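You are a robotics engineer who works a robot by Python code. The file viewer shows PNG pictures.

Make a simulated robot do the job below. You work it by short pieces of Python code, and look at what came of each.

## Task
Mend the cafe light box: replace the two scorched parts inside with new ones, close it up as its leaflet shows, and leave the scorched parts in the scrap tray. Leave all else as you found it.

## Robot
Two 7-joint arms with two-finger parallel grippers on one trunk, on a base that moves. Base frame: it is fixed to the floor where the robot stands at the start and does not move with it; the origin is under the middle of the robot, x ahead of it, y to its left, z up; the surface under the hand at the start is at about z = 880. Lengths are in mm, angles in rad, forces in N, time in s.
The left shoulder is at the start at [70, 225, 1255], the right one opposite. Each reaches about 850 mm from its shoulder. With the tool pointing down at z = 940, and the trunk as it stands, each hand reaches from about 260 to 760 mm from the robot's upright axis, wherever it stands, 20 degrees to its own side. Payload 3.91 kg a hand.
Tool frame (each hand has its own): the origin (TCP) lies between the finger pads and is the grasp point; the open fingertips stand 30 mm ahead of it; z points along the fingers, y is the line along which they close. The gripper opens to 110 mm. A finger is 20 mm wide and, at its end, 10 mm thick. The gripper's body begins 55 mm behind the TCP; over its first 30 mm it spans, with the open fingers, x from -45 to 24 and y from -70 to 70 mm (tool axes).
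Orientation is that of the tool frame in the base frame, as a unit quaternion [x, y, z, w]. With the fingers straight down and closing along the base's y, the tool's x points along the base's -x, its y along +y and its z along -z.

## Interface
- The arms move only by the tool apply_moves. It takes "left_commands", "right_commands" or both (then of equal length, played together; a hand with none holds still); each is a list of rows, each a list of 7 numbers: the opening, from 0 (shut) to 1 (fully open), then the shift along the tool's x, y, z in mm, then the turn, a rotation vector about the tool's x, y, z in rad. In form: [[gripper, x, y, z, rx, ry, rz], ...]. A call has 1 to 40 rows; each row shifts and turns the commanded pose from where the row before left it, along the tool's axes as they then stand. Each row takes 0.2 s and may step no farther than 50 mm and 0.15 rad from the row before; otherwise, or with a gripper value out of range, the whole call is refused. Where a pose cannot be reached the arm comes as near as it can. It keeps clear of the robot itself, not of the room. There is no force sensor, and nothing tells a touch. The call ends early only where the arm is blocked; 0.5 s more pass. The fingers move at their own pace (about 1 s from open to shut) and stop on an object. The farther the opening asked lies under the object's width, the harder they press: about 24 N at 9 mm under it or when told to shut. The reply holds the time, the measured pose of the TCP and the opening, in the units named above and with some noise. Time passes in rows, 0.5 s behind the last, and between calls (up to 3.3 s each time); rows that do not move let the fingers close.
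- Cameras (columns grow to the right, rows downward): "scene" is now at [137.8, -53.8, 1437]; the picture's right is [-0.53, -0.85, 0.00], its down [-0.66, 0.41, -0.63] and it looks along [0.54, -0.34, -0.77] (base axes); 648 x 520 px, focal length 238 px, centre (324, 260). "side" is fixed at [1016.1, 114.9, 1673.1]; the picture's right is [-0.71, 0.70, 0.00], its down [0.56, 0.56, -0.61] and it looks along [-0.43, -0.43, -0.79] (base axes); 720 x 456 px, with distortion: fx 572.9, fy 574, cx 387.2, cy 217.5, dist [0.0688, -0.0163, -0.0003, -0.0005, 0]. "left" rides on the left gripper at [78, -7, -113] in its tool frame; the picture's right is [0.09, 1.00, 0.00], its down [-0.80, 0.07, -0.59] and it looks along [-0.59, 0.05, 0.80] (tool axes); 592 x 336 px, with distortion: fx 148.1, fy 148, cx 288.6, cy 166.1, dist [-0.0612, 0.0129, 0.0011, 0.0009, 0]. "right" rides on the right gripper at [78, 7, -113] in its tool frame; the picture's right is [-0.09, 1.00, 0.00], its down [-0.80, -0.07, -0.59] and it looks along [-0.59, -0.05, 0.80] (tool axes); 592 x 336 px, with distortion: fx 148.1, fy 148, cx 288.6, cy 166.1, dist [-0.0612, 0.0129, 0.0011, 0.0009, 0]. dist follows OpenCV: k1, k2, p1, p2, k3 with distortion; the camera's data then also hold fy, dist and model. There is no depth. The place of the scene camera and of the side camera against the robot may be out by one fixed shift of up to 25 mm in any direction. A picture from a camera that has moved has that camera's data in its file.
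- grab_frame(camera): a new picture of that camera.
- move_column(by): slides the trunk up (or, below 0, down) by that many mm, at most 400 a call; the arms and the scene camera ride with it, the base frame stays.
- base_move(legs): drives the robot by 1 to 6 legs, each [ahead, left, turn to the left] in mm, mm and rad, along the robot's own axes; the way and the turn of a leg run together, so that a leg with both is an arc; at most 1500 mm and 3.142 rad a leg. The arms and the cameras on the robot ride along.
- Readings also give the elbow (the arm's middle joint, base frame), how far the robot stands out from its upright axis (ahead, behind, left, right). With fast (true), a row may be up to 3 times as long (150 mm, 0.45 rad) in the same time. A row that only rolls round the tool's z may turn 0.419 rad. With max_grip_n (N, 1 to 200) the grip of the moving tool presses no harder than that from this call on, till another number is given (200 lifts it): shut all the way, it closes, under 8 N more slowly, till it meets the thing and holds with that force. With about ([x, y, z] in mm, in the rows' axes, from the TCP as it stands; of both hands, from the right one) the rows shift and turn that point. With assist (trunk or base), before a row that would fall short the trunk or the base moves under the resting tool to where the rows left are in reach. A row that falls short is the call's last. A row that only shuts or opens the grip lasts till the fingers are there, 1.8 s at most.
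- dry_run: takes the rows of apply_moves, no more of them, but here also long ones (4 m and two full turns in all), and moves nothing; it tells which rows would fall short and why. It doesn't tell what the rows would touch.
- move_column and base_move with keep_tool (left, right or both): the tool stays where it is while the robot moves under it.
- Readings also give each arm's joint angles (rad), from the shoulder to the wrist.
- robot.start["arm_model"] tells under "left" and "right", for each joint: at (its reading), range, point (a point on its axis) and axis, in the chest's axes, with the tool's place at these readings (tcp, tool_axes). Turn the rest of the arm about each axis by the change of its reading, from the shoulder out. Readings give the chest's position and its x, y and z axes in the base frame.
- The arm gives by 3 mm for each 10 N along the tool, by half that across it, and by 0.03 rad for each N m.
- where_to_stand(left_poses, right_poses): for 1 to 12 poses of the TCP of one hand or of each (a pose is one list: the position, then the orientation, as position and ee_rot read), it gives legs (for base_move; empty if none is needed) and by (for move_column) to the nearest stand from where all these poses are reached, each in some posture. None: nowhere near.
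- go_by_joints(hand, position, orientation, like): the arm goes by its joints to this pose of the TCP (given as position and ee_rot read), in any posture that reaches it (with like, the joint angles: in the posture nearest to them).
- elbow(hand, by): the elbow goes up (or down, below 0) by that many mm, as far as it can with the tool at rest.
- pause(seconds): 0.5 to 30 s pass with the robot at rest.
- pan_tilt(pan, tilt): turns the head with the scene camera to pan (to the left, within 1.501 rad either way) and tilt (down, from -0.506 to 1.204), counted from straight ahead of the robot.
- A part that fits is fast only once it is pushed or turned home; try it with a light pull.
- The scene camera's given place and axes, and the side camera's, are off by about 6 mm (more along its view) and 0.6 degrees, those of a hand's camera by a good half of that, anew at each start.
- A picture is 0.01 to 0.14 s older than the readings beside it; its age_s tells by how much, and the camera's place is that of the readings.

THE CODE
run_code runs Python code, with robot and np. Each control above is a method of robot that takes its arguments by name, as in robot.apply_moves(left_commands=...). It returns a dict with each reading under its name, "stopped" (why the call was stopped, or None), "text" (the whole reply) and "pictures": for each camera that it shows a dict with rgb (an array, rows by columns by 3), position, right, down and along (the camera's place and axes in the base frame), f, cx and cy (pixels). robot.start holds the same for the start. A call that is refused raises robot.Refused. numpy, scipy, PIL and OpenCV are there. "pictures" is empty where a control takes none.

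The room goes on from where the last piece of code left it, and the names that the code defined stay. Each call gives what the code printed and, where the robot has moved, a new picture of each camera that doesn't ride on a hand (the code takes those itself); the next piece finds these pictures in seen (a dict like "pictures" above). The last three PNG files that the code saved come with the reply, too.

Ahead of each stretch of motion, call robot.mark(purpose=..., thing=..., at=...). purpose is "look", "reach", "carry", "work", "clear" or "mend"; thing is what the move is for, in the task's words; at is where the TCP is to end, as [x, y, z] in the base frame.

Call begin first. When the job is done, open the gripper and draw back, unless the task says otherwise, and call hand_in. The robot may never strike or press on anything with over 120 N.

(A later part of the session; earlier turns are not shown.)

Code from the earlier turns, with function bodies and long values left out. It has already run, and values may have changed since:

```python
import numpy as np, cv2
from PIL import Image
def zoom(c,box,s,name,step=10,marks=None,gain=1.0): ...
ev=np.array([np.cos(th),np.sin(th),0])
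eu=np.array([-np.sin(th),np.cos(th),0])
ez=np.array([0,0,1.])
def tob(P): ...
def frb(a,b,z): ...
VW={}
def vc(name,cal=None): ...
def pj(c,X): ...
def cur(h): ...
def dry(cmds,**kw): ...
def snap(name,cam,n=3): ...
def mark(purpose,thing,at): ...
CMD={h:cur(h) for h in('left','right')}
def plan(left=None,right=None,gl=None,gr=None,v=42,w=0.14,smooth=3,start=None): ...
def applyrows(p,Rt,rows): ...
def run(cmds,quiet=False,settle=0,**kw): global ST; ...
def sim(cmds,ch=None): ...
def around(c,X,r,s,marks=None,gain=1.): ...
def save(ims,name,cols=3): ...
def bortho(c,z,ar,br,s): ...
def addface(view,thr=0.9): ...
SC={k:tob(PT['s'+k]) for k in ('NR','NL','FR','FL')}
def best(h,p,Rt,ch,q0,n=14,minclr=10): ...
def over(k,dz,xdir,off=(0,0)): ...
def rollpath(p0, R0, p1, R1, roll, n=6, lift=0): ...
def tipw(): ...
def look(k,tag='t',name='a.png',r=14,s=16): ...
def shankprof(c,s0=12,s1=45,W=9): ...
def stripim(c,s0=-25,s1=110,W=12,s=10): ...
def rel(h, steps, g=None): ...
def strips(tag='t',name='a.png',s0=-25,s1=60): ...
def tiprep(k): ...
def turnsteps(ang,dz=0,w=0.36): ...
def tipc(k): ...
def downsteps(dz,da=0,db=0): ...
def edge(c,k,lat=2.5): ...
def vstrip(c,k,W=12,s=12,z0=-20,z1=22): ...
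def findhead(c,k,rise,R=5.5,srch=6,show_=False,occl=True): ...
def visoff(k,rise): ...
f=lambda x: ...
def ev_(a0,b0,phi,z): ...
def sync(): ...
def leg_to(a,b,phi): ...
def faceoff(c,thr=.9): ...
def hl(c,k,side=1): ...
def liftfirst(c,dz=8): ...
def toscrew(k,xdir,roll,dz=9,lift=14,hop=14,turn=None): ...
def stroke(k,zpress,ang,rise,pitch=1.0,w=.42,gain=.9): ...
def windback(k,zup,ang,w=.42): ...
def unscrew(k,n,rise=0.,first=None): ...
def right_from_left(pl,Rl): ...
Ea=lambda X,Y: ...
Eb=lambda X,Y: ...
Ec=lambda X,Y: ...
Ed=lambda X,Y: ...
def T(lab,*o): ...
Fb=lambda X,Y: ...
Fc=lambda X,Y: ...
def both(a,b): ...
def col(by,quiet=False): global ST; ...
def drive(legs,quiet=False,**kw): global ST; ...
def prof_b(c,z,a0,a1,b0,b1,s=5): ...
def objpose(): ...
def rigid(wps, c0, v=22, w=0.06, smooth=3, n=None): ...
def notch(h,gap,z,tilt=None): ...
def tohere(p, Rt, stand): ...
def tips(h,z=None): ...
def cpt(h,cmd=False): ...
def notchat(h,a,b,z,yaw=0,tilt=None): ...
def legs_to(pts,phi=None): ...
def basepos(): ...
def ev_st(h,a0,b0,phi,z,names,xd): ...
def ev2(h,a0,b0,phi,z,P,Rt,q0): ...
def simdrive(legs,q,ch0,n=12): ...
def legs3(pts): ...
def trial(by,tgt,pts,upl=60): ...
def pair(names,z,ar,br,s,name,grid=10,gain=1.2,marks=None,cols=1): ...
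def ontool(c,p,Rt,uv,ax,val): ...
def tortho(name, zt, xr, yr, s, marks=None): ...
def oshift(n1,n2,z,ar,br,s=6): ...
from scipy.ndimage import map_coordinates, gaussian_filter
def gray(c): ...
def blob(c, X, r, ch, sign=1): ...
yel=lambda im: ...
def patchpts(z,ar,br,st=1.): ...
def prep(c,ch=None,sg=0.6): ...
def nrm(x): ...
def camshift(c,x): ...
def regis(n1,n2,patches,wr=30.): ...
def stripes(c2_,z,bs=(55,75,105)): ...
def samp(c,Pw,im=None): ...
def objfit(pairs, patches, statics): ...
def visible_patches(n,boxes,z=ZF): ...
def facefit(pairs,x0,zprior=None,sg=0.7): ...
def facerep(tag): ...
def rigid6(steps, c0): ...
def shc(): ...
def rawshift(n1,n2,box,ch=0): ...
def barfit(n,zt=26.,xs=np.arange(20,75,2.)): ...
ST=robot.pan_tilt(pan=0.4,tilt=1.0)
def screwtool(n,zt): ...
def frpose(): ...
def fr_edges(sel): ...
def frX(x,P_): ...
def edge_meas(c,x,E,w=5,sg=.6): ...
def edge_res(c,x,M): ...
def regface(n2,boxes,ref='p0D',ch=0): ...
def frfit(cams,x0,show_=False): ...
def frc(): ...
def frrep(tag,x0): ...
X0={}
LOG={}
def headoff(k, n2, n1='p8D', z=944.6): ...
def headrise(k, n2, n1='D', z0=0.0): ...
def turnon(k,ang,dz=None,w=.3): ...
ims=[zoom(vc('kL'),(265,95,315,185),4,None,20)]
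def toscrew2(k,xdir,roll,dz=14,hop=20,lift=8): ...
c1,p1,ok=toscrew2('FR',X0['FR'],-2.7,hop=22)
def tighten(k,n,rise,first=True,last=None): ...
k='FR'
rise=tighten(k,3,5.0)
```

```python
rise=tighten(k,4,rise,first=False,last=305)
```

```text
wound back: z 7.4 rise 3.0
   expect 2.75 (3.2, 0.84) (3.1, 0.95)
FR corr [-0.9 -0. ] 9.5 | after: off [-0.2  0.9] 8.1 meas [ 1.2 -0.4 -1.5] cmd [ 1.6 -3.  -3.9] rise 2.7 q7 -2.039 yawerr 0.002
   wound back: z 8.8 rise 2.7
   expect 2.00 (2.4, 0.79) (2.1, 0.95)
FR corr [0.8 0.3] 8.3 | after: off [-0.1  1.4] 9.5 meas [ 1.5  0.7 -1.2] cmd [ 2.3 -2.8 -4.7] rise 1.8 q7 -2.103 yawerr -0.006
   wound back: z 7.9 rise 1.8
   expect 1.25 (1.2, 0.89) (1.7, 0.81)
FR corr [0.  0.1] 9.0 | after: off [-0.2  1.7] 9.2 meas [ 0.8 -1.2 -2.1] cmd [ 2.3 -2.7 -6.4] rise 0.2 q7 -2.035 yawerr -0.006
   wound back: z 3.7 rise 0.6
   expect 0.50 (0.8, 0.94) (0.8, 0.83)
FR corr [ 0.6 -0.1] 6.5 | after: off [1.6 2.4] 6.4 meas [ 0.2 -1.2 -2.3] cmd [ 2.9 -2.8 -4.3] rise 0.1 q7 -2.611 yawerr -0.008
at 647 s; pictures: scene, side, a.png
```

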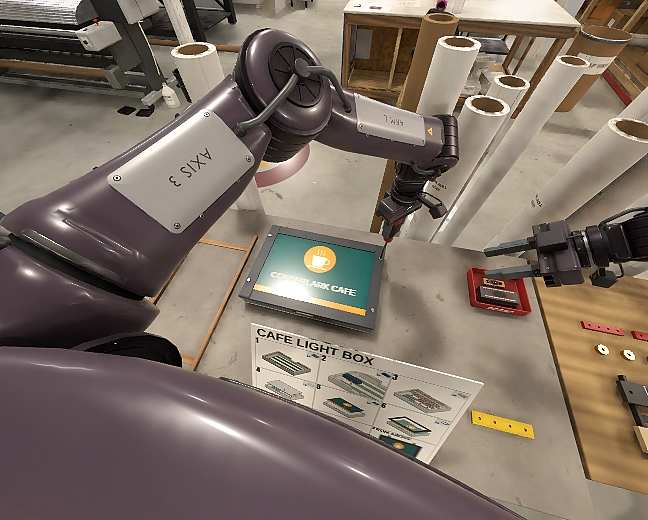

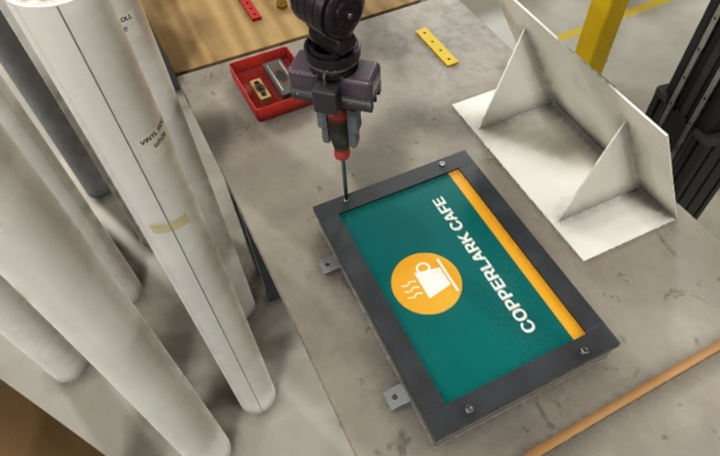

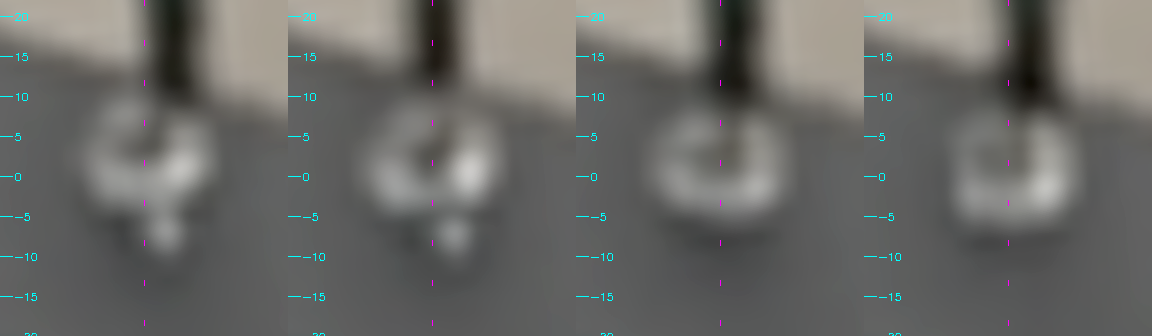

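```python
windback(k,7.5,np.radians(135)); snap('r4D','side',16); print(headrise(k,'r4D'))
stroke(k,-6.5,-np.radians(135),0.,pitch=0)
c1,p1,ok=toscrew2('FL',X0['FL'],-np.radians(X0['FL']-(X0['FR']-305)),hop=22)
if ok:
    mark('carry','screwdriver',p1); r=run(c1,fast=True,settle=1); print([l for l in r['text'].split('\n') if 'allow' in l])
    snap('r5D','side',16); print('FR',headrise('FR','r5D'),headrise('FR','r5D','r4D'))
    save([around(vc(n),frb(*SC['FR']),9,24,None,1.3) for n in ('D','r4D','r5D')],'b.png',3)
    cs_=strips('r6',None); save([stripim(c,-25,60,14,12) for c in cs_],'a.png',3)
    print(visoff('FL',5.0),(tob(tipw())-SC['FL']).round(1))
    o,sc,im=findhead(vc('kL'),'FL',5.0,show_=True); Image.fromarray(im).save('c.png'); print(o,sc)
```

```text
wound back: z 9.7 rise 0.3
(0.6, 0.98)
FR corr [-2.1  2.1] 7.1 | after: off [0.8 1.7] 7.2 meas [-0.3 -2.2 -2.7] cmd [ 1.  -0.9 -8.1] rise 0.0 q7 -2.594 yawerr 0.002
sim clearance {'left': 236, 'right': 191, 'both': 138, 'err': 0} [ 1.48  0.94 -1.59  1.17 -1.47 -0.02  2.44] [ 1.44  1.   -1.52  1.49 -1.16  0.65  0.52]
20 rows: every row is in reach
23 rows: every row is in reach
left box [  84.3  193.2 1118.8] z [ 0.003 -0.001 -1.   ] xdir -153.1 gap 29.0 q [ 1.76  0.94 -2.02  1.29 -1.31  0.18  2.55] clr 251
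right box [ -29.5 -399.3 1188.1] z [ 0.051  0.704 -0.708] xdir -94.6 gap 46.5 q [ 1.46  1.02 -1.52  1.53 -1.15  0.65  0.55] clr 187
base [-508.2 -123.4] phi -9.0 chest z 1427.2 t 657.8 stopped None
meas-cmd {'left': ([-2.3, 0.4, 0.6], [-1.0, -3.0, -5.0]), 'right': ([1.9, 1.5, -0.3], [-2.0, -3.0, -1.0])}
["left joints allow a turn about the tool's z of: [5.76, -0.524]"]
FR (0.6, 0.86) (-0.1, 0.92)
strip right = [ 0.52 -0.86  0.  ]
strip right = [-0.65  0.76 -0.  ]
strip right = [ 0.57 -0.82  0.  ]
strip right = [ 0.52 -0.86  0.  ]
strip right = [-0.65  0.76 -0.  ]
strip right = [ 0.57 -0.82  0.  ]
(array([ 1.957, -0.495]), np.float64(9.609066376700438)) [-1.9  0.2 14.6]
[-0.2  0. ] 9.609066376700438
at 658 s; pictures: scene, side, b.png, a.png, c.png
```

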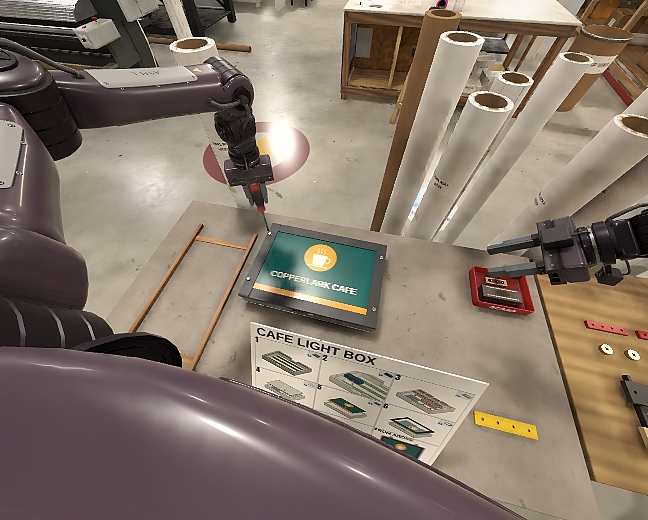

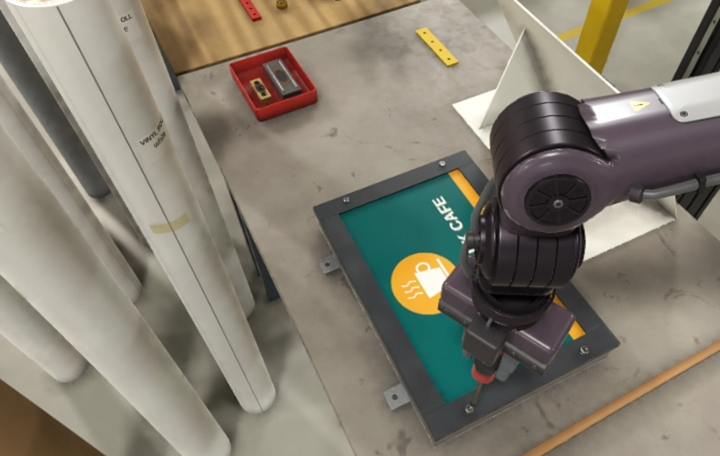

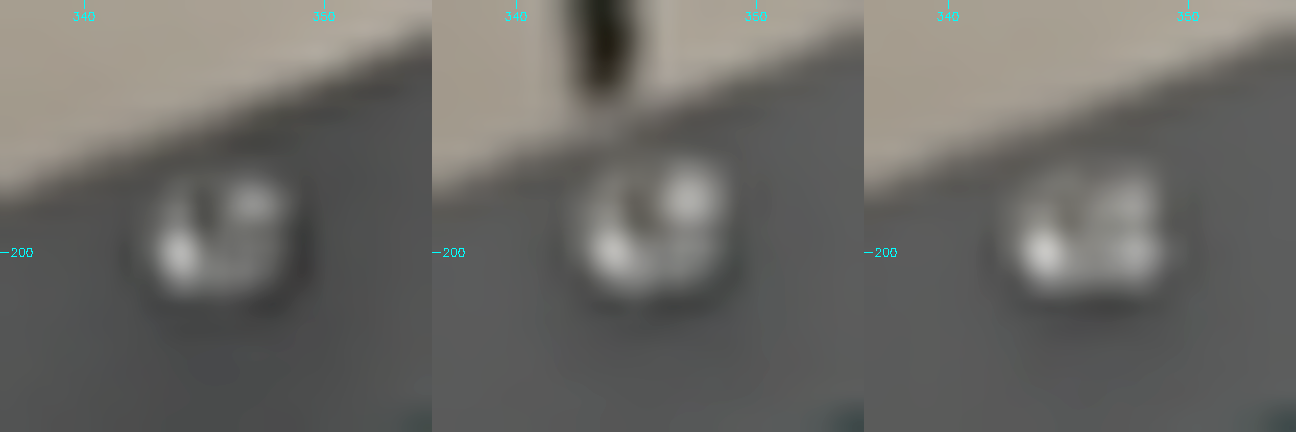

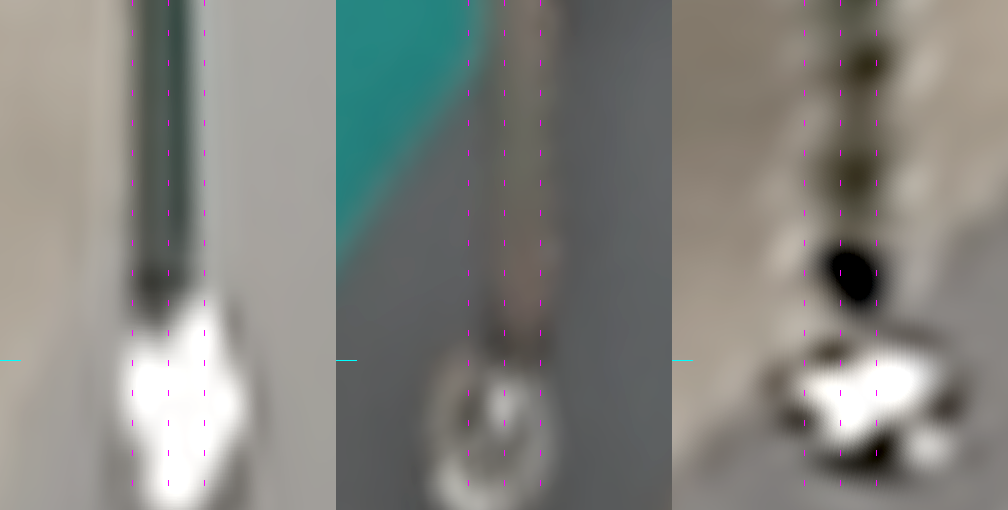

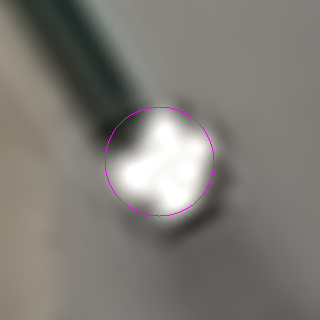

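```python
def tighten(k,n,rise,first=True,ang=270,last=None,tag=None):
    ims=[]
    for i in range(n):
        if i or not first:
            windback(k,6.5+rise,np.radians(ang)); h=headrise(k,'kD'); print('   expect %.2f'%rise,h); cs=snap('kS','scene',4)
            ims.append(np.vstack([vstrip(vc('kD'),k),vstrip(cs,k)])); HIST.setdefault(k,[]).append((rise,VW['kD'],VW['kS']))
        a_=np.radians(ang if (last is None or i<n-1) else last)
        stroke(k,(-5.3 if rise>1.5 else -6.5)+rise,-a_,rise,pitch=1.0 if rise>.8 else .6); rise=max(0,rise-a_/2/np.pi)
    if ims: save(ims,'a.png',min(6,len(ims)))
    return rise
HIST={}
k='FL'; mark('work','frame screws',frb(*SC[k])+ez*163)
rise=tighten(k,3,5.0,ang=292)
```

```text
FL corr [ 2.  -0.5] 9.8 | after: off [-0.4  1.2] 7.5 meas [ 2.  -0.1  1.3] cmd [ 1.8 -0.4 -1.7] rise 3.1 q7 -2.468 yawerr -0.000
   wound back: z 10.3 rise 3.3
   expect 4.19 (3.1, 0.96)
FL corr [1.7 1.1] 8.8 | after: off [-0.7  3.1] 6.8 meas [ 2.1 -1.9 -1. ] cmd [ 3.3  0.6 -2. ] rise 2.6 q7 -2.491 yawerr -0.003
   wound back: z 11.7 rise 2.8
   expect 3.38 (2.6, 0.96)
FL corr [-1.  -0.6] 9.8 | after: off [1.3 2.6] 9.8 meas [ 1.3 -1.8  2.3] cmd [ 2.4  0.1 -3.1] rise 2.3 q7 -2.499 yawerr -0.002
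at 679 s; pictures: scene, side, a.png
```

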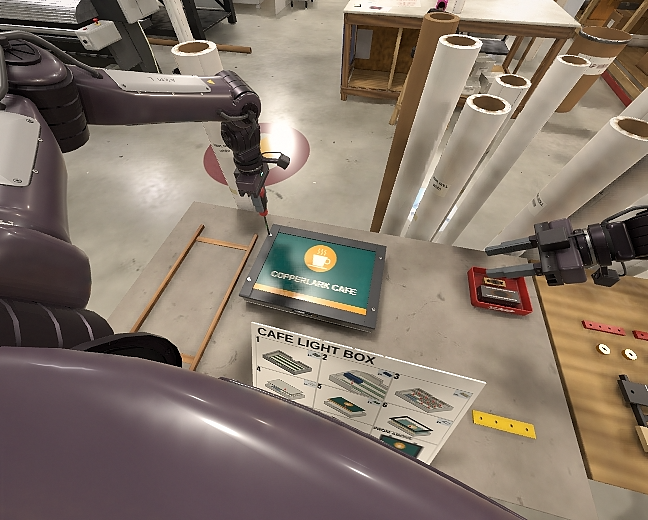

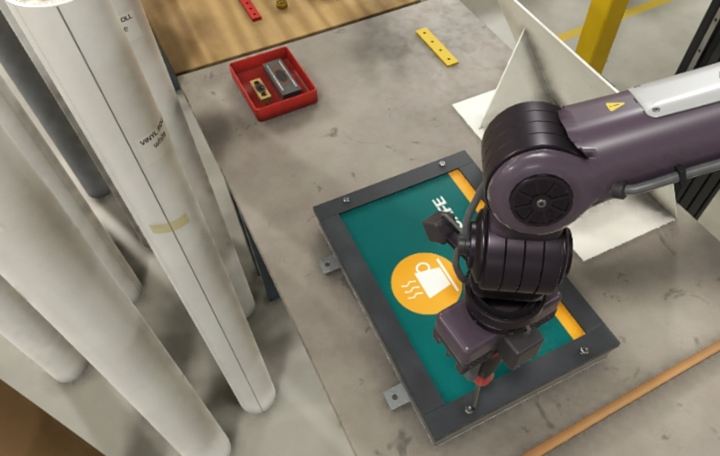

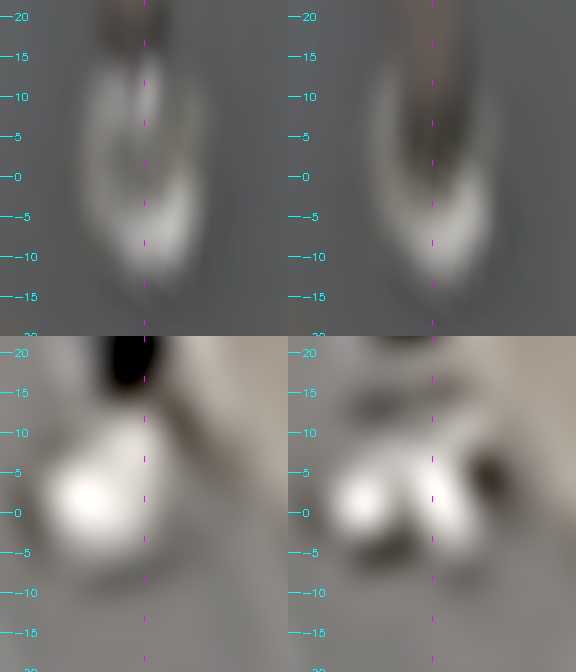

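```python
cs_=strips('r7',None); save([stripim(c,-25,60,14,12) for c in cs_],'a.png',3)
ims=[]
for L_ in LOG['FL']:
    c=L_['cl']; ims.append(zoom(c,(274,97,304,127),14,None,10))
for L_ in LOG['FR'][-3:]:
    c=L_['cl']; ims.append(zoom(c,(274,97,304,127),14,None,10))
save(ims,'b.png',3)
save([around(L_['cd'],frb(*SC['FL']),12,17,None,1.3) for L_ in LOG['FL']],'c.png',3)
print([headrise('FR',n) for n in ('r5D','r6D','r7D','kD')])
```

```text
strip right = [ 0.99  0.16 -0.01]
strip right = [-0.68  0.73  0.01]
strip right = [ 0.56 -0.83 -0.01]
strip right = [ 0.99  0.16 -0.01]
strip right = [-0.68  0.73  0.01]
strip right = [ 0.56 -0.83 -0.01]
[(0.6, 0.86), (0.6, 0.86), (0.6, 0.88), (0.6, 0.88)]
at 679 s; pictures: a.png, b.png, c.png
```

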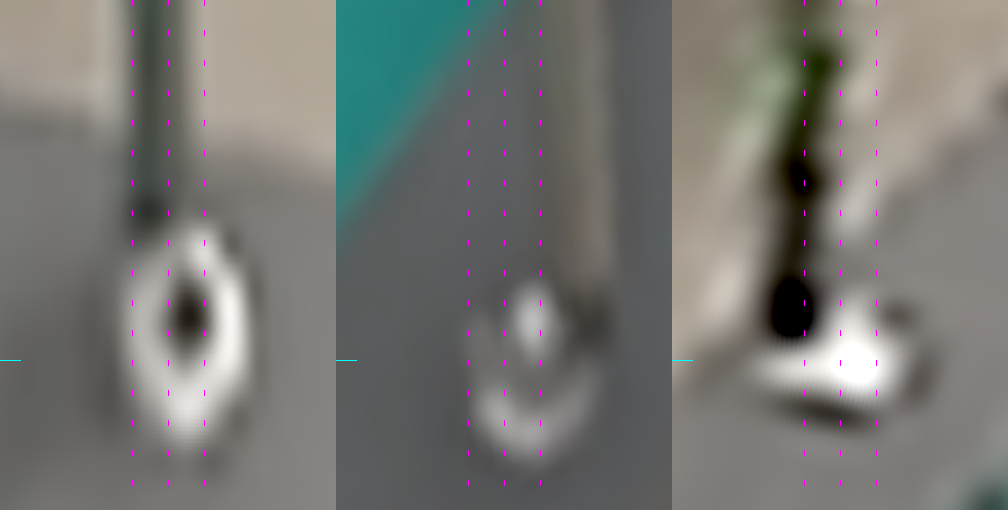

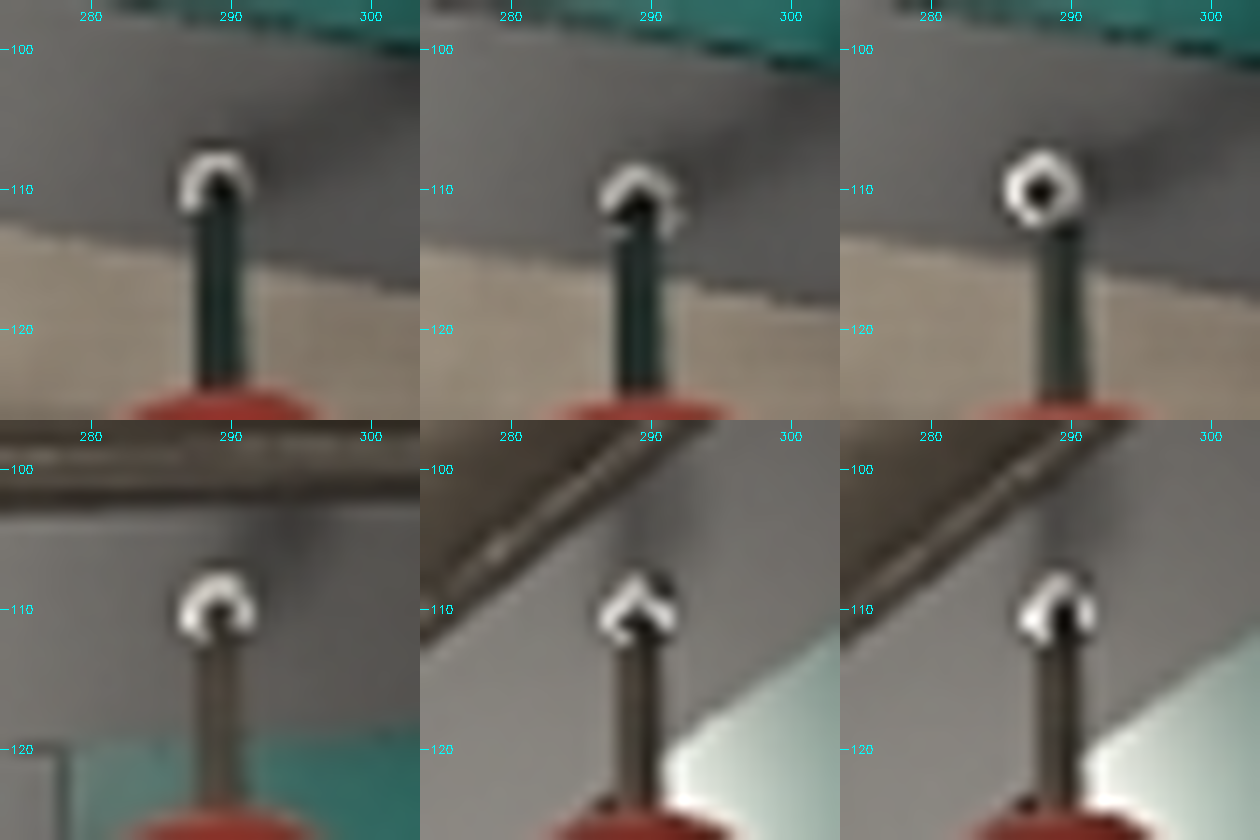

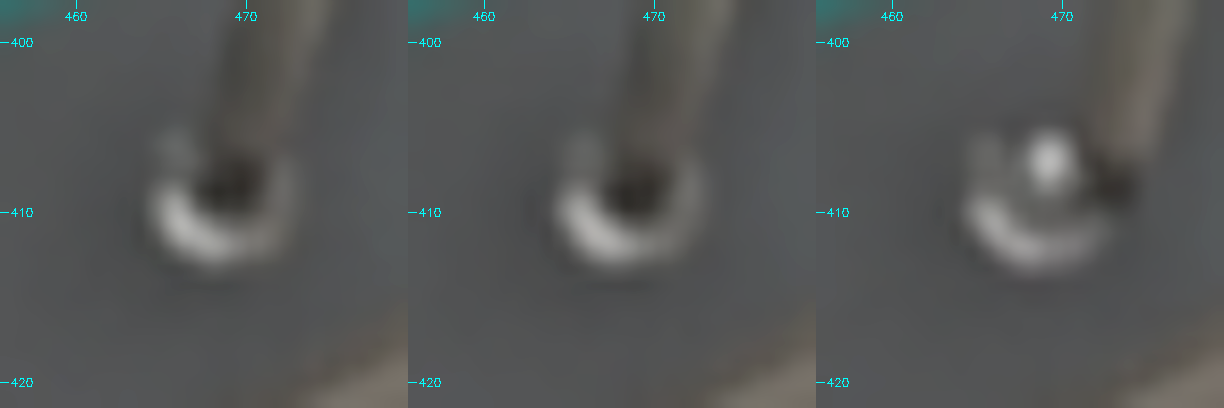

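```python
def collar(c):
    im=np.asarray(c['rgb'],float); red=(im[...,0]-im[...,1])/(im[...,0]+im[...,1]+10)
    # boundary collar/background (top) and collar/dark grip (bottom), butt start; sub-pixel rows in the middle columns
    Rr=im[...,0]; out=[]
    g=gaussian_filter(red,.5); cols=[284,285,286,292,293,294]
    pr=g[116:140][:,cols].mean(1); top=np.median(pr[10:14]); bg=pr[:4].mean(); h=(top+bg)/2; i=np.where(pr>h)[0][0]; out.append(116+i-(pr[i]-h)/(pr[i]-pr[i-1]))
    pr=gaussian_filter(Rr,.5)[124:140,286:293].mean(1); d=-np.gradient(pr); i=d[3:].argmax()+3; dd=np.clip(d-.4*d[i],0,None)*(np.abs(np.arange(len(d))-i)<3); out.append(124+(dd*np.arange(len(d))).sum()/dd.sum())
    pc=g[126:130,276:303].mean(0); w=np.clip(pc-(pc.max()*.5+pc.min()*.5),0,.15*(pc.max()-pc.min())); out.append(276+(w*np.arange(len(pc))).sum()/w.sum())
    return np.round(out,2)
for n in ('L6','q4L','q5L','r3L','r6L','r7L'): print(n,collar(vc(n)))
xd={'NR':[-130]*6+[20,90],'FR':[-96]*6+[-131,-131],'FL':[-85]*3}
for k_ in ('NR','FR','FL'):
    for L_,x_ in zip(LOG[k_],xd[k_]):
        xv=np.array([np.cos(np.radians(x_)),np.sin(np.radians(x_))]); yv=np.array([xv[1],-xv[0]])
        print(k_,collar(L_['cl']),'head in tool x %.1f y %.1f'%(L_['off']@xv,L_['off']@yv))
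c=vc('q4L'); p,Rt=VW['q4L']['p'],VW['q4L']['R']
print([ (pj(c,p+Rt@np.array([x,0,z]))).round(2) for z in (47,62,164.7) for x in (12,13)])
```

```text
L6 [125.24 131.23 286.53]
q4L [124.95 130.93 289.13]
q5L [124.9  130.95 289.04]
r3L [124.7  130.72 289.14]
r6L [125.18 131.06 289.48]
r7L [126.01 131.68 289.52]
NR [124.89 130.81 289.48] head in tool x 1.0 y -0.1
NR [124.9  130.78 289.45] head in tool x 0.4 y 0.4
NR [124.91 130.78 289.43] head in tool x 0.7 y 0.5
NR [124.95 130.8  289.47] head in tool x 0.8 y 0.4
NR [124.85 130.78 289.48] head in tool x 1.2 y 0.5
NR [124.88 130.72 289.46] head in tool x 0.7 y 0.4
NR [124.35 130.59 289.17] head in tool x 0.9 y 0.7
NR [124.79 130.83 289.66] head in tool x 0.5 y 0.7
FR [125.03 130.98 288.95] head in tool x -0.6 y 0.1
FR [125.38 131.14 289.  ] head in tool x -1.3 y 0.3
FR [125.46 131.21 288.8 ] head in tool x -2.0 y 0.3
FR [125.31 131.09 288.94] head in tool x -0.8 y 0.3
FR [125.27 131.05 288.96] head in tool x -1.4 y 0.2
FR [125.43 131.22 288.98] head in tool x -1.7 y 0.3
FR [125.37 131.3  289.28] head in tool x -2.8 y 0.4
FR [125.26 131.31 289.22] head in tool x -1.8 y 0.5
FL [125.07 131.   289.47] head in tool x -1.3 y 0.3
FL [125.61 131.42 289.41] head in tool x -3.1 y 0.4
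FL [126.01 131.68 289.55] head in tool x -2.4 y -1.5
[array([290.68, 127.26]), array([290.75, 126.46]), array([290.57, 122.71]), array([290.64, 121.95]), array([290.08, 102.66]), array([290.13, 102.1 ])]
at 679 s; pictures: none, as the robot has not moved
```

```python
def tipx(c): a_,b_,_=collar(c); return float(np.clip((-3.9*(a_-124.9)-5.0*(b_-130.85))/2 if abs(3.9*(a_-124.9)-5*(b_-130.85))<1.6 else -5.0*(b_-130.85),-6,6))
def visoff2(k,rise):
    c=snap('kL','left',5); o,sc=findhead(c,k,rise); e=o-(tob(tipw())-SC[k])[:2]; tx=tipx(c); Rt=cur('left')[1]; b=Rt@np.array([tx,0.35,0]); bx=Rt[:,0]*tx
    return e-np.array([b@ev,b@eu]),sc,tx,np.array([bx@ev,bx@eu])
def stroke(k,zpress,ang,rise,pitch=1.0,w=.42,gain=.95):
    dz=zpress-(tob(tipw())-SC[k])[2]; e0,sc,tx,bx=visoff2(k,rise); e=e0*gain
    if sc<3.5 or np.abs(e0).max()>7.5: raise RuntimeError(f'weak head fit {e0} {sc}')
    st=[(e[0]*.7,e[1]*.7,dz*.15,0),(e[0]*.3,e[1]*.3,dz*.35,0),(0,0,dz*.3,0),(0,0,dz*.2,0)]
    ts=[list(s) for s in turnsteps(ang,dz=pitch*ang/2/np.pi,w=w)]
    for s in ts[:3]: s[0]+=bx[0]/3; s[1]+=bx[1]/3
    r=run(rel('left',st+ts),fast=True,quiet=True)
    if r['stopped']: raise RuntimeError('stopped')
    cd=snap('kD','side',8); r1=max(0,rise+pitch*ang/2/np.pi); e1,sc1,tx1,_=visoff2(k,r1)
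    print(f'{k} corr',e0.round(1),'%.1f tx %.1f'%(sc,tx),'| after: off',e1.round(1),'%.1f tx %.1f'%(sc1,tx1),'meas',(tob(tipw())-SC[k]).round(1),'cmd',tipc(k).round(1),'seat %.1f'%((tob(tipw())-SC[k])[2]-r1),'q7',ST['left_joint angles'][6])
    LOG.setdefault(k,[]).append(dict(cd=cd,cl=vc('kL'),off=e1)); return e1
mark('mend','frame screws',frb(*SC[k])+ez*175)
windback(k,11,np.radians(292)); print(headrise(k,'kD'))
e0,sc,tx,bx=visoff2(k,3.2); print(e0,sc,tx,(tob(tipw())-SC[k]).round(1))
cs_=strips('r8',None); save([stripim(c,-25,60,14,12) for c in cs_],'a.png',3)
o,sc,im=findhead(vc('kL'),'FL',3.2,show_=True); Image.fromarray(im).save('c.png')
```

```text
wound back: z 9.2 rise 1.9
(0.7, 0.86)
[-4.966 -1.792] 8.523717677578723 -4.459499999999997 [ 3.2 -0.2  9.2]
strip right = [ 0.52 -0.85  0.  ]
strip right = [-0.67  0.75 -0.  ]
strip right = [ 0.57 -0.82  0.  ]
strip right = [ 0.52 -0.85  0.  ]
strip right = [-0.67  0.75 -0.  ]
strip right = [ 0.57 -0.82  0.  ]
at 683 s; pictures: scene, side, a.png, c.png
```

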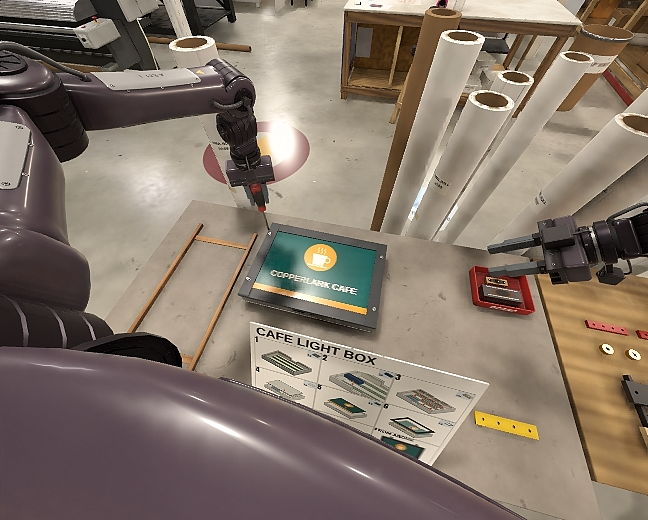

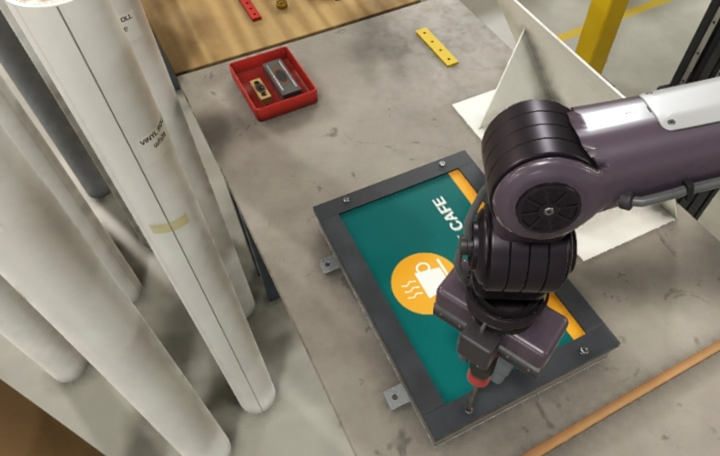

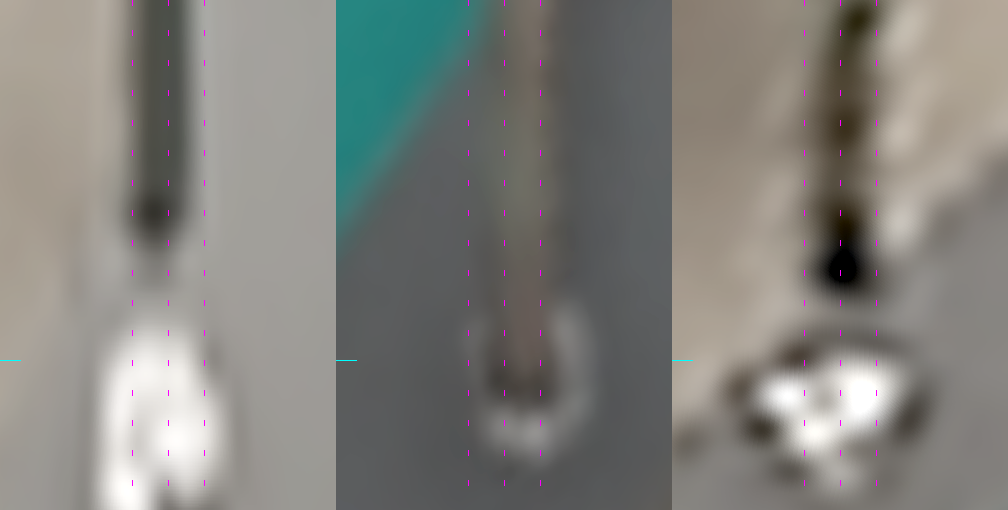

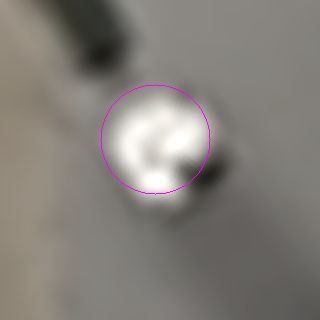

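```python
mark('work','frame screws',frb(*SC[k])+ez*163)
rise=tighten(k,2,3.3,ang=292)
save([zoom(L_['cl'],(274,97,304,127),14,None,10) for L_ in LOG['FL'][-2:]],'b.png',2)
```

```text
FL corr [-4.9 -1.8] 8.4 tx -4.4 | after: off [-0.2 -0. ] 8.2 tx -0.9 meas [ 1.1  0.3 -1.5] cmd [ 1.6  0.4 -3.9] seat -4.0 q7 -2.471
   wound back: z 8.8 rise 1.2
   expect 2.49 (1.1, 0.95)
FL corr [-1.4 -0. ] 9.5 tx -1.0 | after: off [-0.3 -0. ] 8.5 tx -0.7 meas [ 1.3 -0.1 -3.1] cmd [ 1.2  0.9 -3.3] seat -4.8 q7 -2.475
at 696 s; pictures: scene, side, a.png, b.png
```

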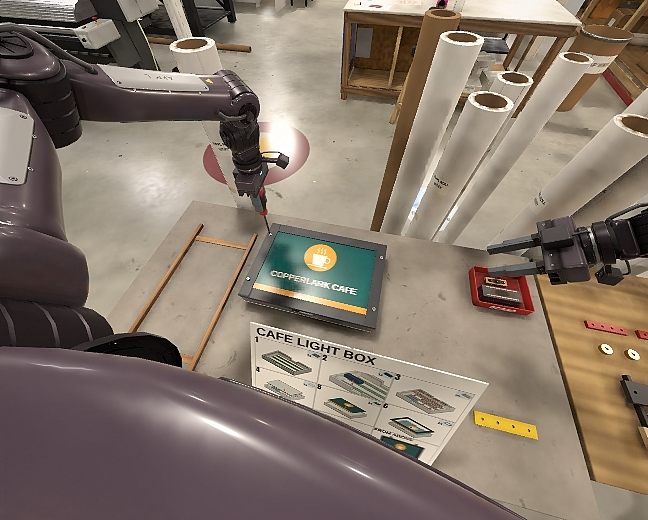

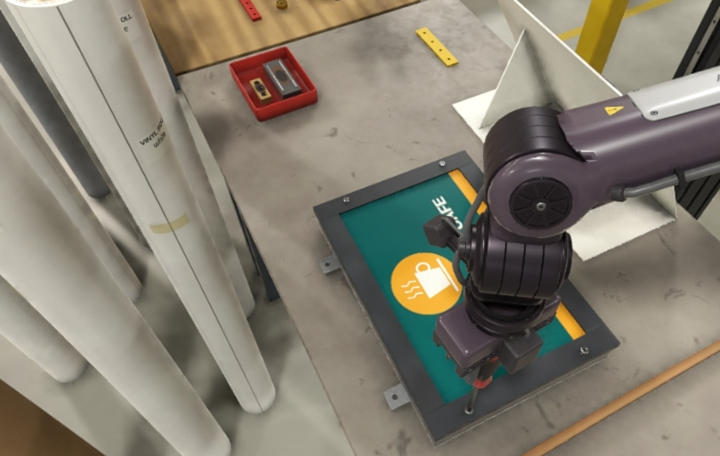

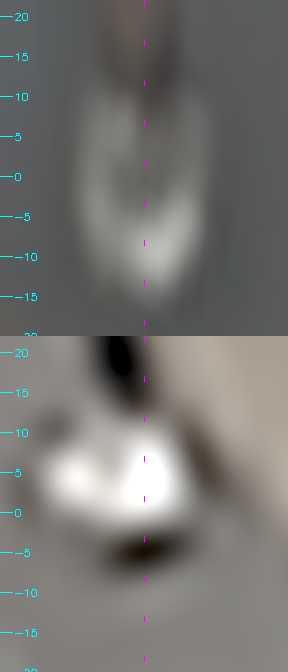

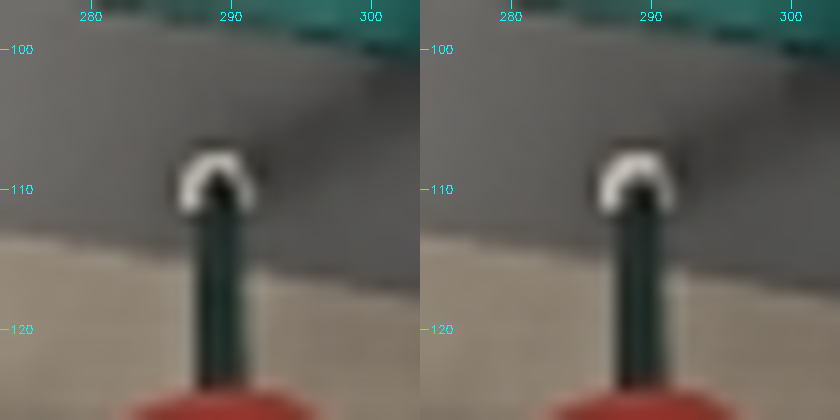

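```python
def tighten(k,n,rise,first=True,ang=270,last=None,press=-6.5):
    ims=[]
    for i in range(n):
        if i or not first:
            windback(k,7+rise,np.radians(ang)); snap('kD','side',12); h=headrise(k,'kD'); print('   expect %.2f'%rise,h)
            ims.append(vstrip(vc('kD'),k)); HIST.setdefault(k,[]).append((rise,VW['kD']))
        a_=np.radians(ang if (last is None or i<n-1) else last)
        stroke(k,press+rise,-a_,rise,pitch=min(1,rise/(a_/2/np.pi))); rise=max(0,rise-a_/2/np.pi)
    if ims: save(ims,'a.png',min(6,len(ims)))
    save([zoom(L_['cl'],(274,97,304,127),10,None,10) for L_ in LOG[k][-n:]],'b.png',n)
    return rise
rise=tighten(k,3,rise,first=False,ang=292,press=-7.5)
```

```text
wound back: z 10.5 rise 0.5
   expect 1.68 (0.4, 0.96)
FL corr [0.4 0.3] 8.4 tx -1.0 | after: off [-0.5  0.4] 7.2 tx -0.3 meas [ 2.3  0.6 -3.2] cmd [ 2.4  1.6 -6.1] seat -4.1 q7 -2.491
   wound back: z 7.9 rise 0.2
   expect 0.87 (0.0, 0.97)
FL corr [ 0.2 -1.9] 10.4 tx -0.4 | after: off [-0.3 -0.1] 7.7 tx -2.9 meas [ 2.7 -3.2 -3.8] cmd [ 3.   0.  -7.9] seat -3.9 q7 -2.466
   wound back: z 6.0 rise -0.2
   expect 0.06 (-0.6, 0.97)
FL corr [-3.7  0.3] 10.5 tx -2.9 | after: off [-0.8  2.3] 6.9 tx 1.6 meas [ 2.8  0.5 -5.4] cmd [ 2.   1.6 -8. ] seat -5.4 q7 -2.468
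at 721 s; pictures: scene, side, a.png, b.png
```

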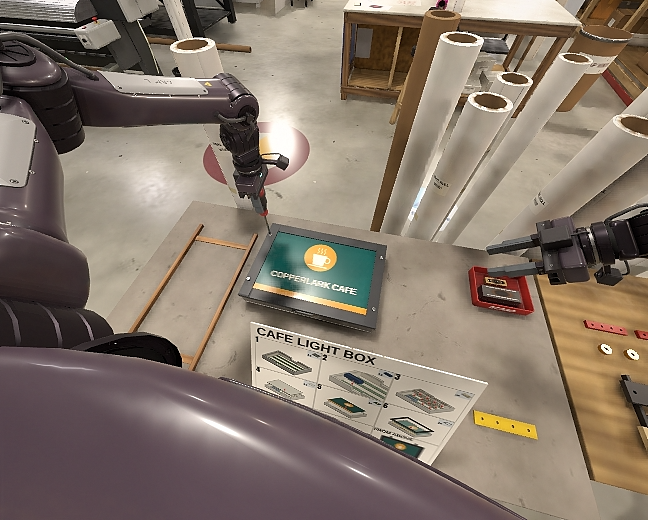

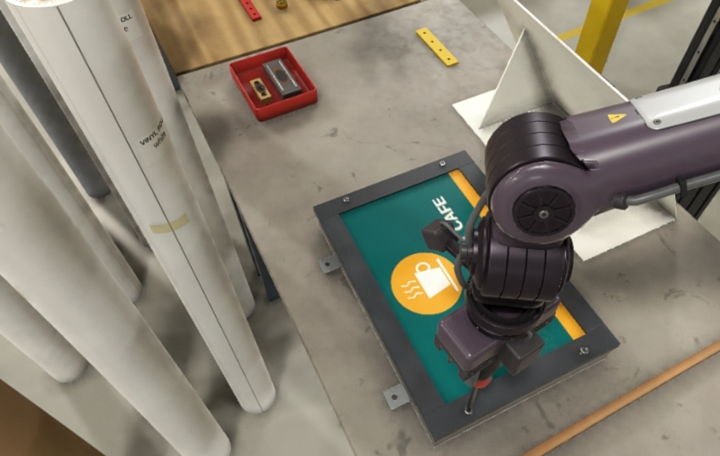

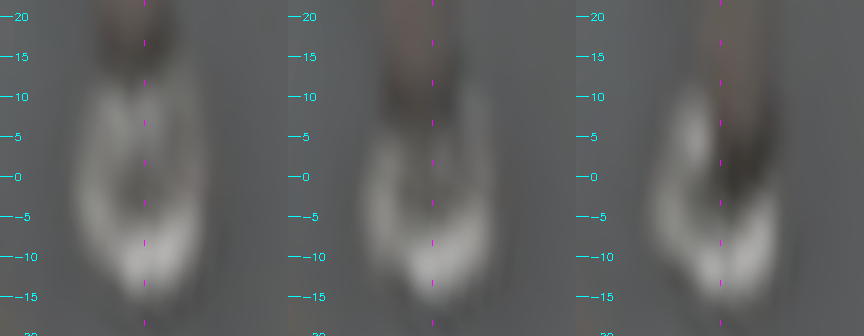

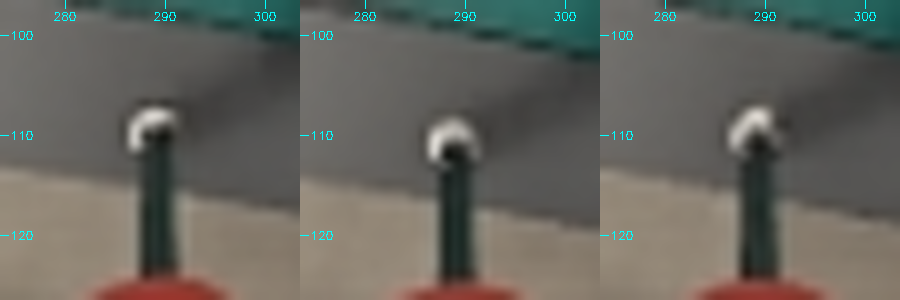

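```python
c_before=vc('kL'); print(collar(c_before),ST['left_finger_gap'])
c1,p1,ok=toscrew2('NL',X0['NL'],-np.radians(X0['NL']-(X0['FL']-292)),hop=24)
if ok:
    mark('carry','screwdriver',p1); r=run(c1,fast=True,settle=1); print([l for l in r['text'].split('\n') if 'allow' in l])
    snap('s0D','side',16)
    for k_ in ('NR','FR','FL','NL'): print(k_,[headrise(k_,'s0D',n) for n in ('D','n1D','n2D','n5D')])
    save([around(vc(n),frb(*SC[k_]),9,18,None,1.3) for k_ in ('FR','FL') for n in ('D','n1D','s0D')],'b.png',3)
    cs_=strips('s1',None); save([stripim(c,-25,60,14,12) for c in cs_],'a.png',3)
    print(visoff2('NL',5.0),(tob(tipw())-SC['NL']).round(1),collar(vc('kL')))
    save([zoom(c,(265,95,315,185),6,None,20) for c in (vc('q5L'),c_before,vc('kL'))],'c.png',3)
```

```text
[125.23 130.54 289.58] 29.5
sim clearance {'left': 143, 'right': 191, 'both': 320, 'err': 0} [ 1.66  1.46 -1.82  2.05 -1.42 -0.07  2.6 ] [ 1.45  1.   -1.52  1.49 -1.16  0.66  0.52]
18 rows: every row is in reach
21 rows: every row is in reach
left box [ -93.4  194.9 1118.3] z [-0.001  0.004 -1.   ] xdir -163.2 gap 29.3 q [ 1.61  1.48 -1.78  2.06 -1.42 -0.08  2.6 ] clr 143
right box [ -29.7 -398.8 1188.6] z [ 0.049  0.705 -0.708] xdir -94.6 gap 46.5 q [ 1.44  1.01 -1.51  1.52 -1.15  0.64  0.54] clr 189
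base [-508.2 -123.4] phi -9.0 chest z 1431.3 t 725.1 stopped None
meas-cmd {'left': ([-0.9, 1.5, -0.3], [4.0, 1.0, -2.0]), 'right': ([1.8, 2.0, 0.2], [-1.0, -1.0, -1.0])}
["left joints allow a turn about the tool's z of: [5.585, -0.349]"]
NR [(-0.2, 0.95), (-0.2, 0.95), (-0.2, 0.94), (-0.2, 0.93)]
FR [(0.2, 0.89), (-0.2, 0.96), (-0.2, 0.95), (-0.2, 0.95)]
FL [(0.4, 0.9), (0.4, 0.91), (0.4, 0.9), (0.4, 0.9)]
NL [(6.2, 0.83), (6.2, 0.83), (6.5, 0.84), (5.1, 0.84)]
strip right = [ 0.36 -0.93 -0.  ]
strip right = [-0.43  0.91  0.  ]
strip right = [ 0.75 -0.66 -0.  ]
strip right = [ 0.36 -0.93 -0.  ]
strip right = [-0.43  0.91  0.  ]
strip right = [ 0.75 -0.66 -0.  ]
(array([ 2.636, -0.241]), np.float64(8.959252333378512), 2.0999999999999375, array([-2.01 , -0.608])) [-1.1  2.1 13.7] [124.85 130.43 289.59]
at 725 s; pictures: scene, side, b.png, a.png, c.png
```

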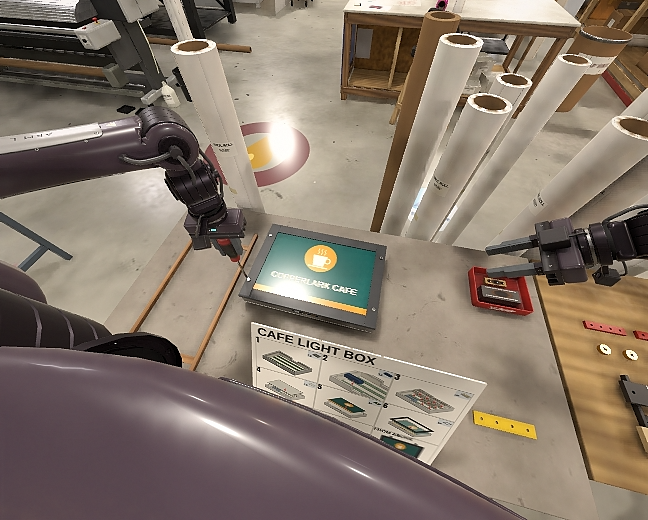

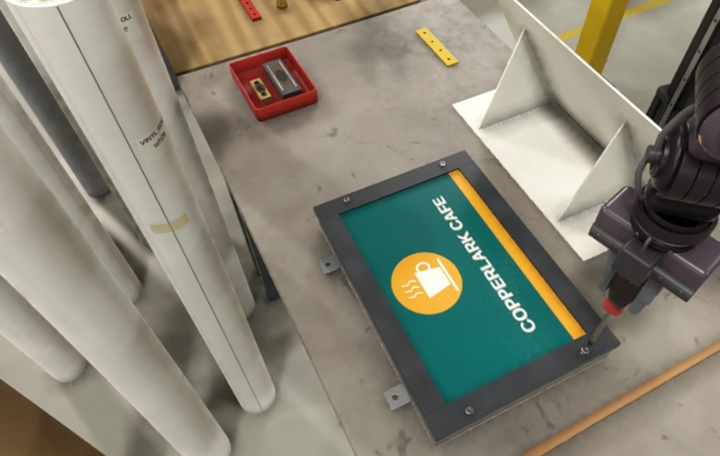

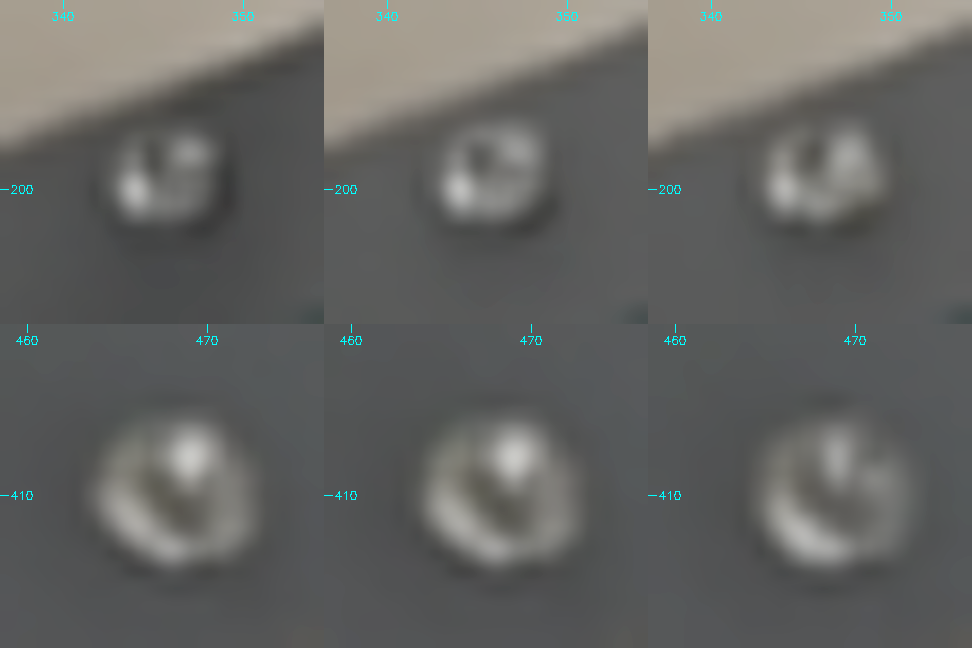

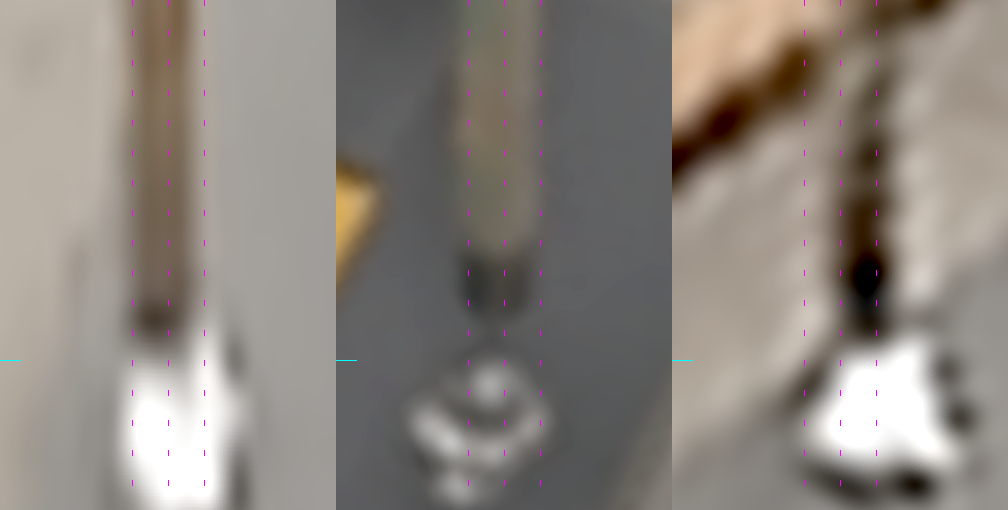

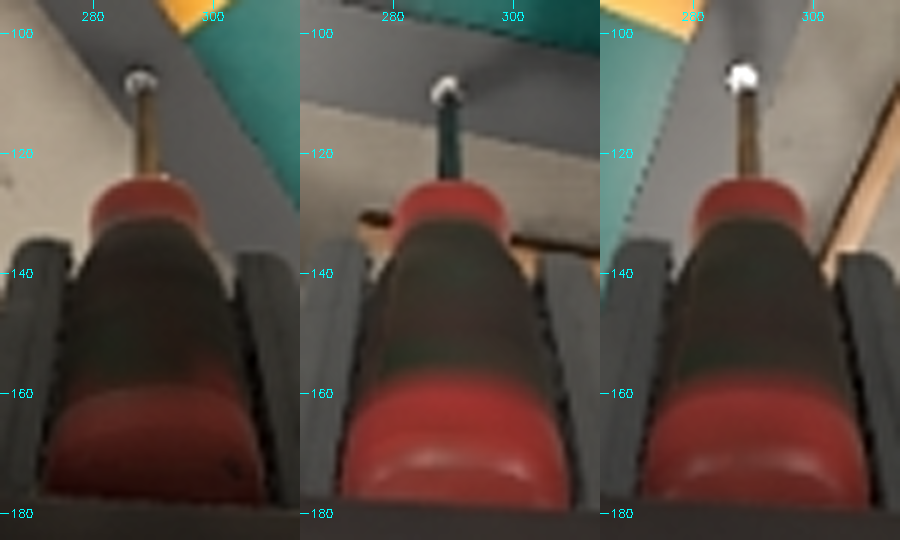

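```python
TXC=[124.9,130.40,0.85]
def tipx(c): a_,b_,_=collar(c); u=-3.9*(a_-TXC[0]); v=-5.0*(b_-TXC[1]); return float(np.clip((u+v)/2 if abs(u-v)<1.6 else v,-6,6))
def visoff2(k,rise):
    c=snap('kL','left',5); o,sc=findhead(c,k,rise); e=o-(tob(tipw())-SC[k])[:2]; tx=tipx(c); Rt=cur('left')[1]; b=Rt@np.array([tx,TXC[2],0]); bx=Rt[:,0]*tx
    return e-np.array([b@ev,b@eu]),sc,tx,np.array([bx@ev,bx@eu])
k='NL'; mark('work','frame screws',frb(*SC[k])+ez*163)
rise=tighten(k,3,5.0,ang=292,press=-6.5)
```

```text
NL corr [ 0.8 -1.3] 9.0 tx 0.1 | after: off [ 0.2 -0.7] 7.7 tx -0.8 meas [-0.1  1.2 -2.7] cmd [ 0.7 -1.3 -2. ] seat -6.9 q7 -2.496
   wound back: z 13.8 rise 5.2
   expect 4.19 (5.5, 0.94)
NL corr [-1.   0.1] 8.8 tx -0.9 | after: off [ 0.1 -1. ] 8.9 tx -1.0 meas [ 1.3  0.5 -3.3] cmd [ 0.7 -0.9 -2.5] seat -6.7 q7 -2.527
   wound back: z 12.9 rise 4.6
   expect 3.38 (4.7, 0.98)
NL corr [-1.1  0.2] 8.9 tx -1.1 | after: off [ 0.  -0.4] 8.8 tx -1.1 meas [-0.1 -0.4 -3.1] cmd [ 0.7 -0.4 -3. ] seat -5.7 q7 -2.538
at 746 s; pictures: scene, side, a.png, b.png
```

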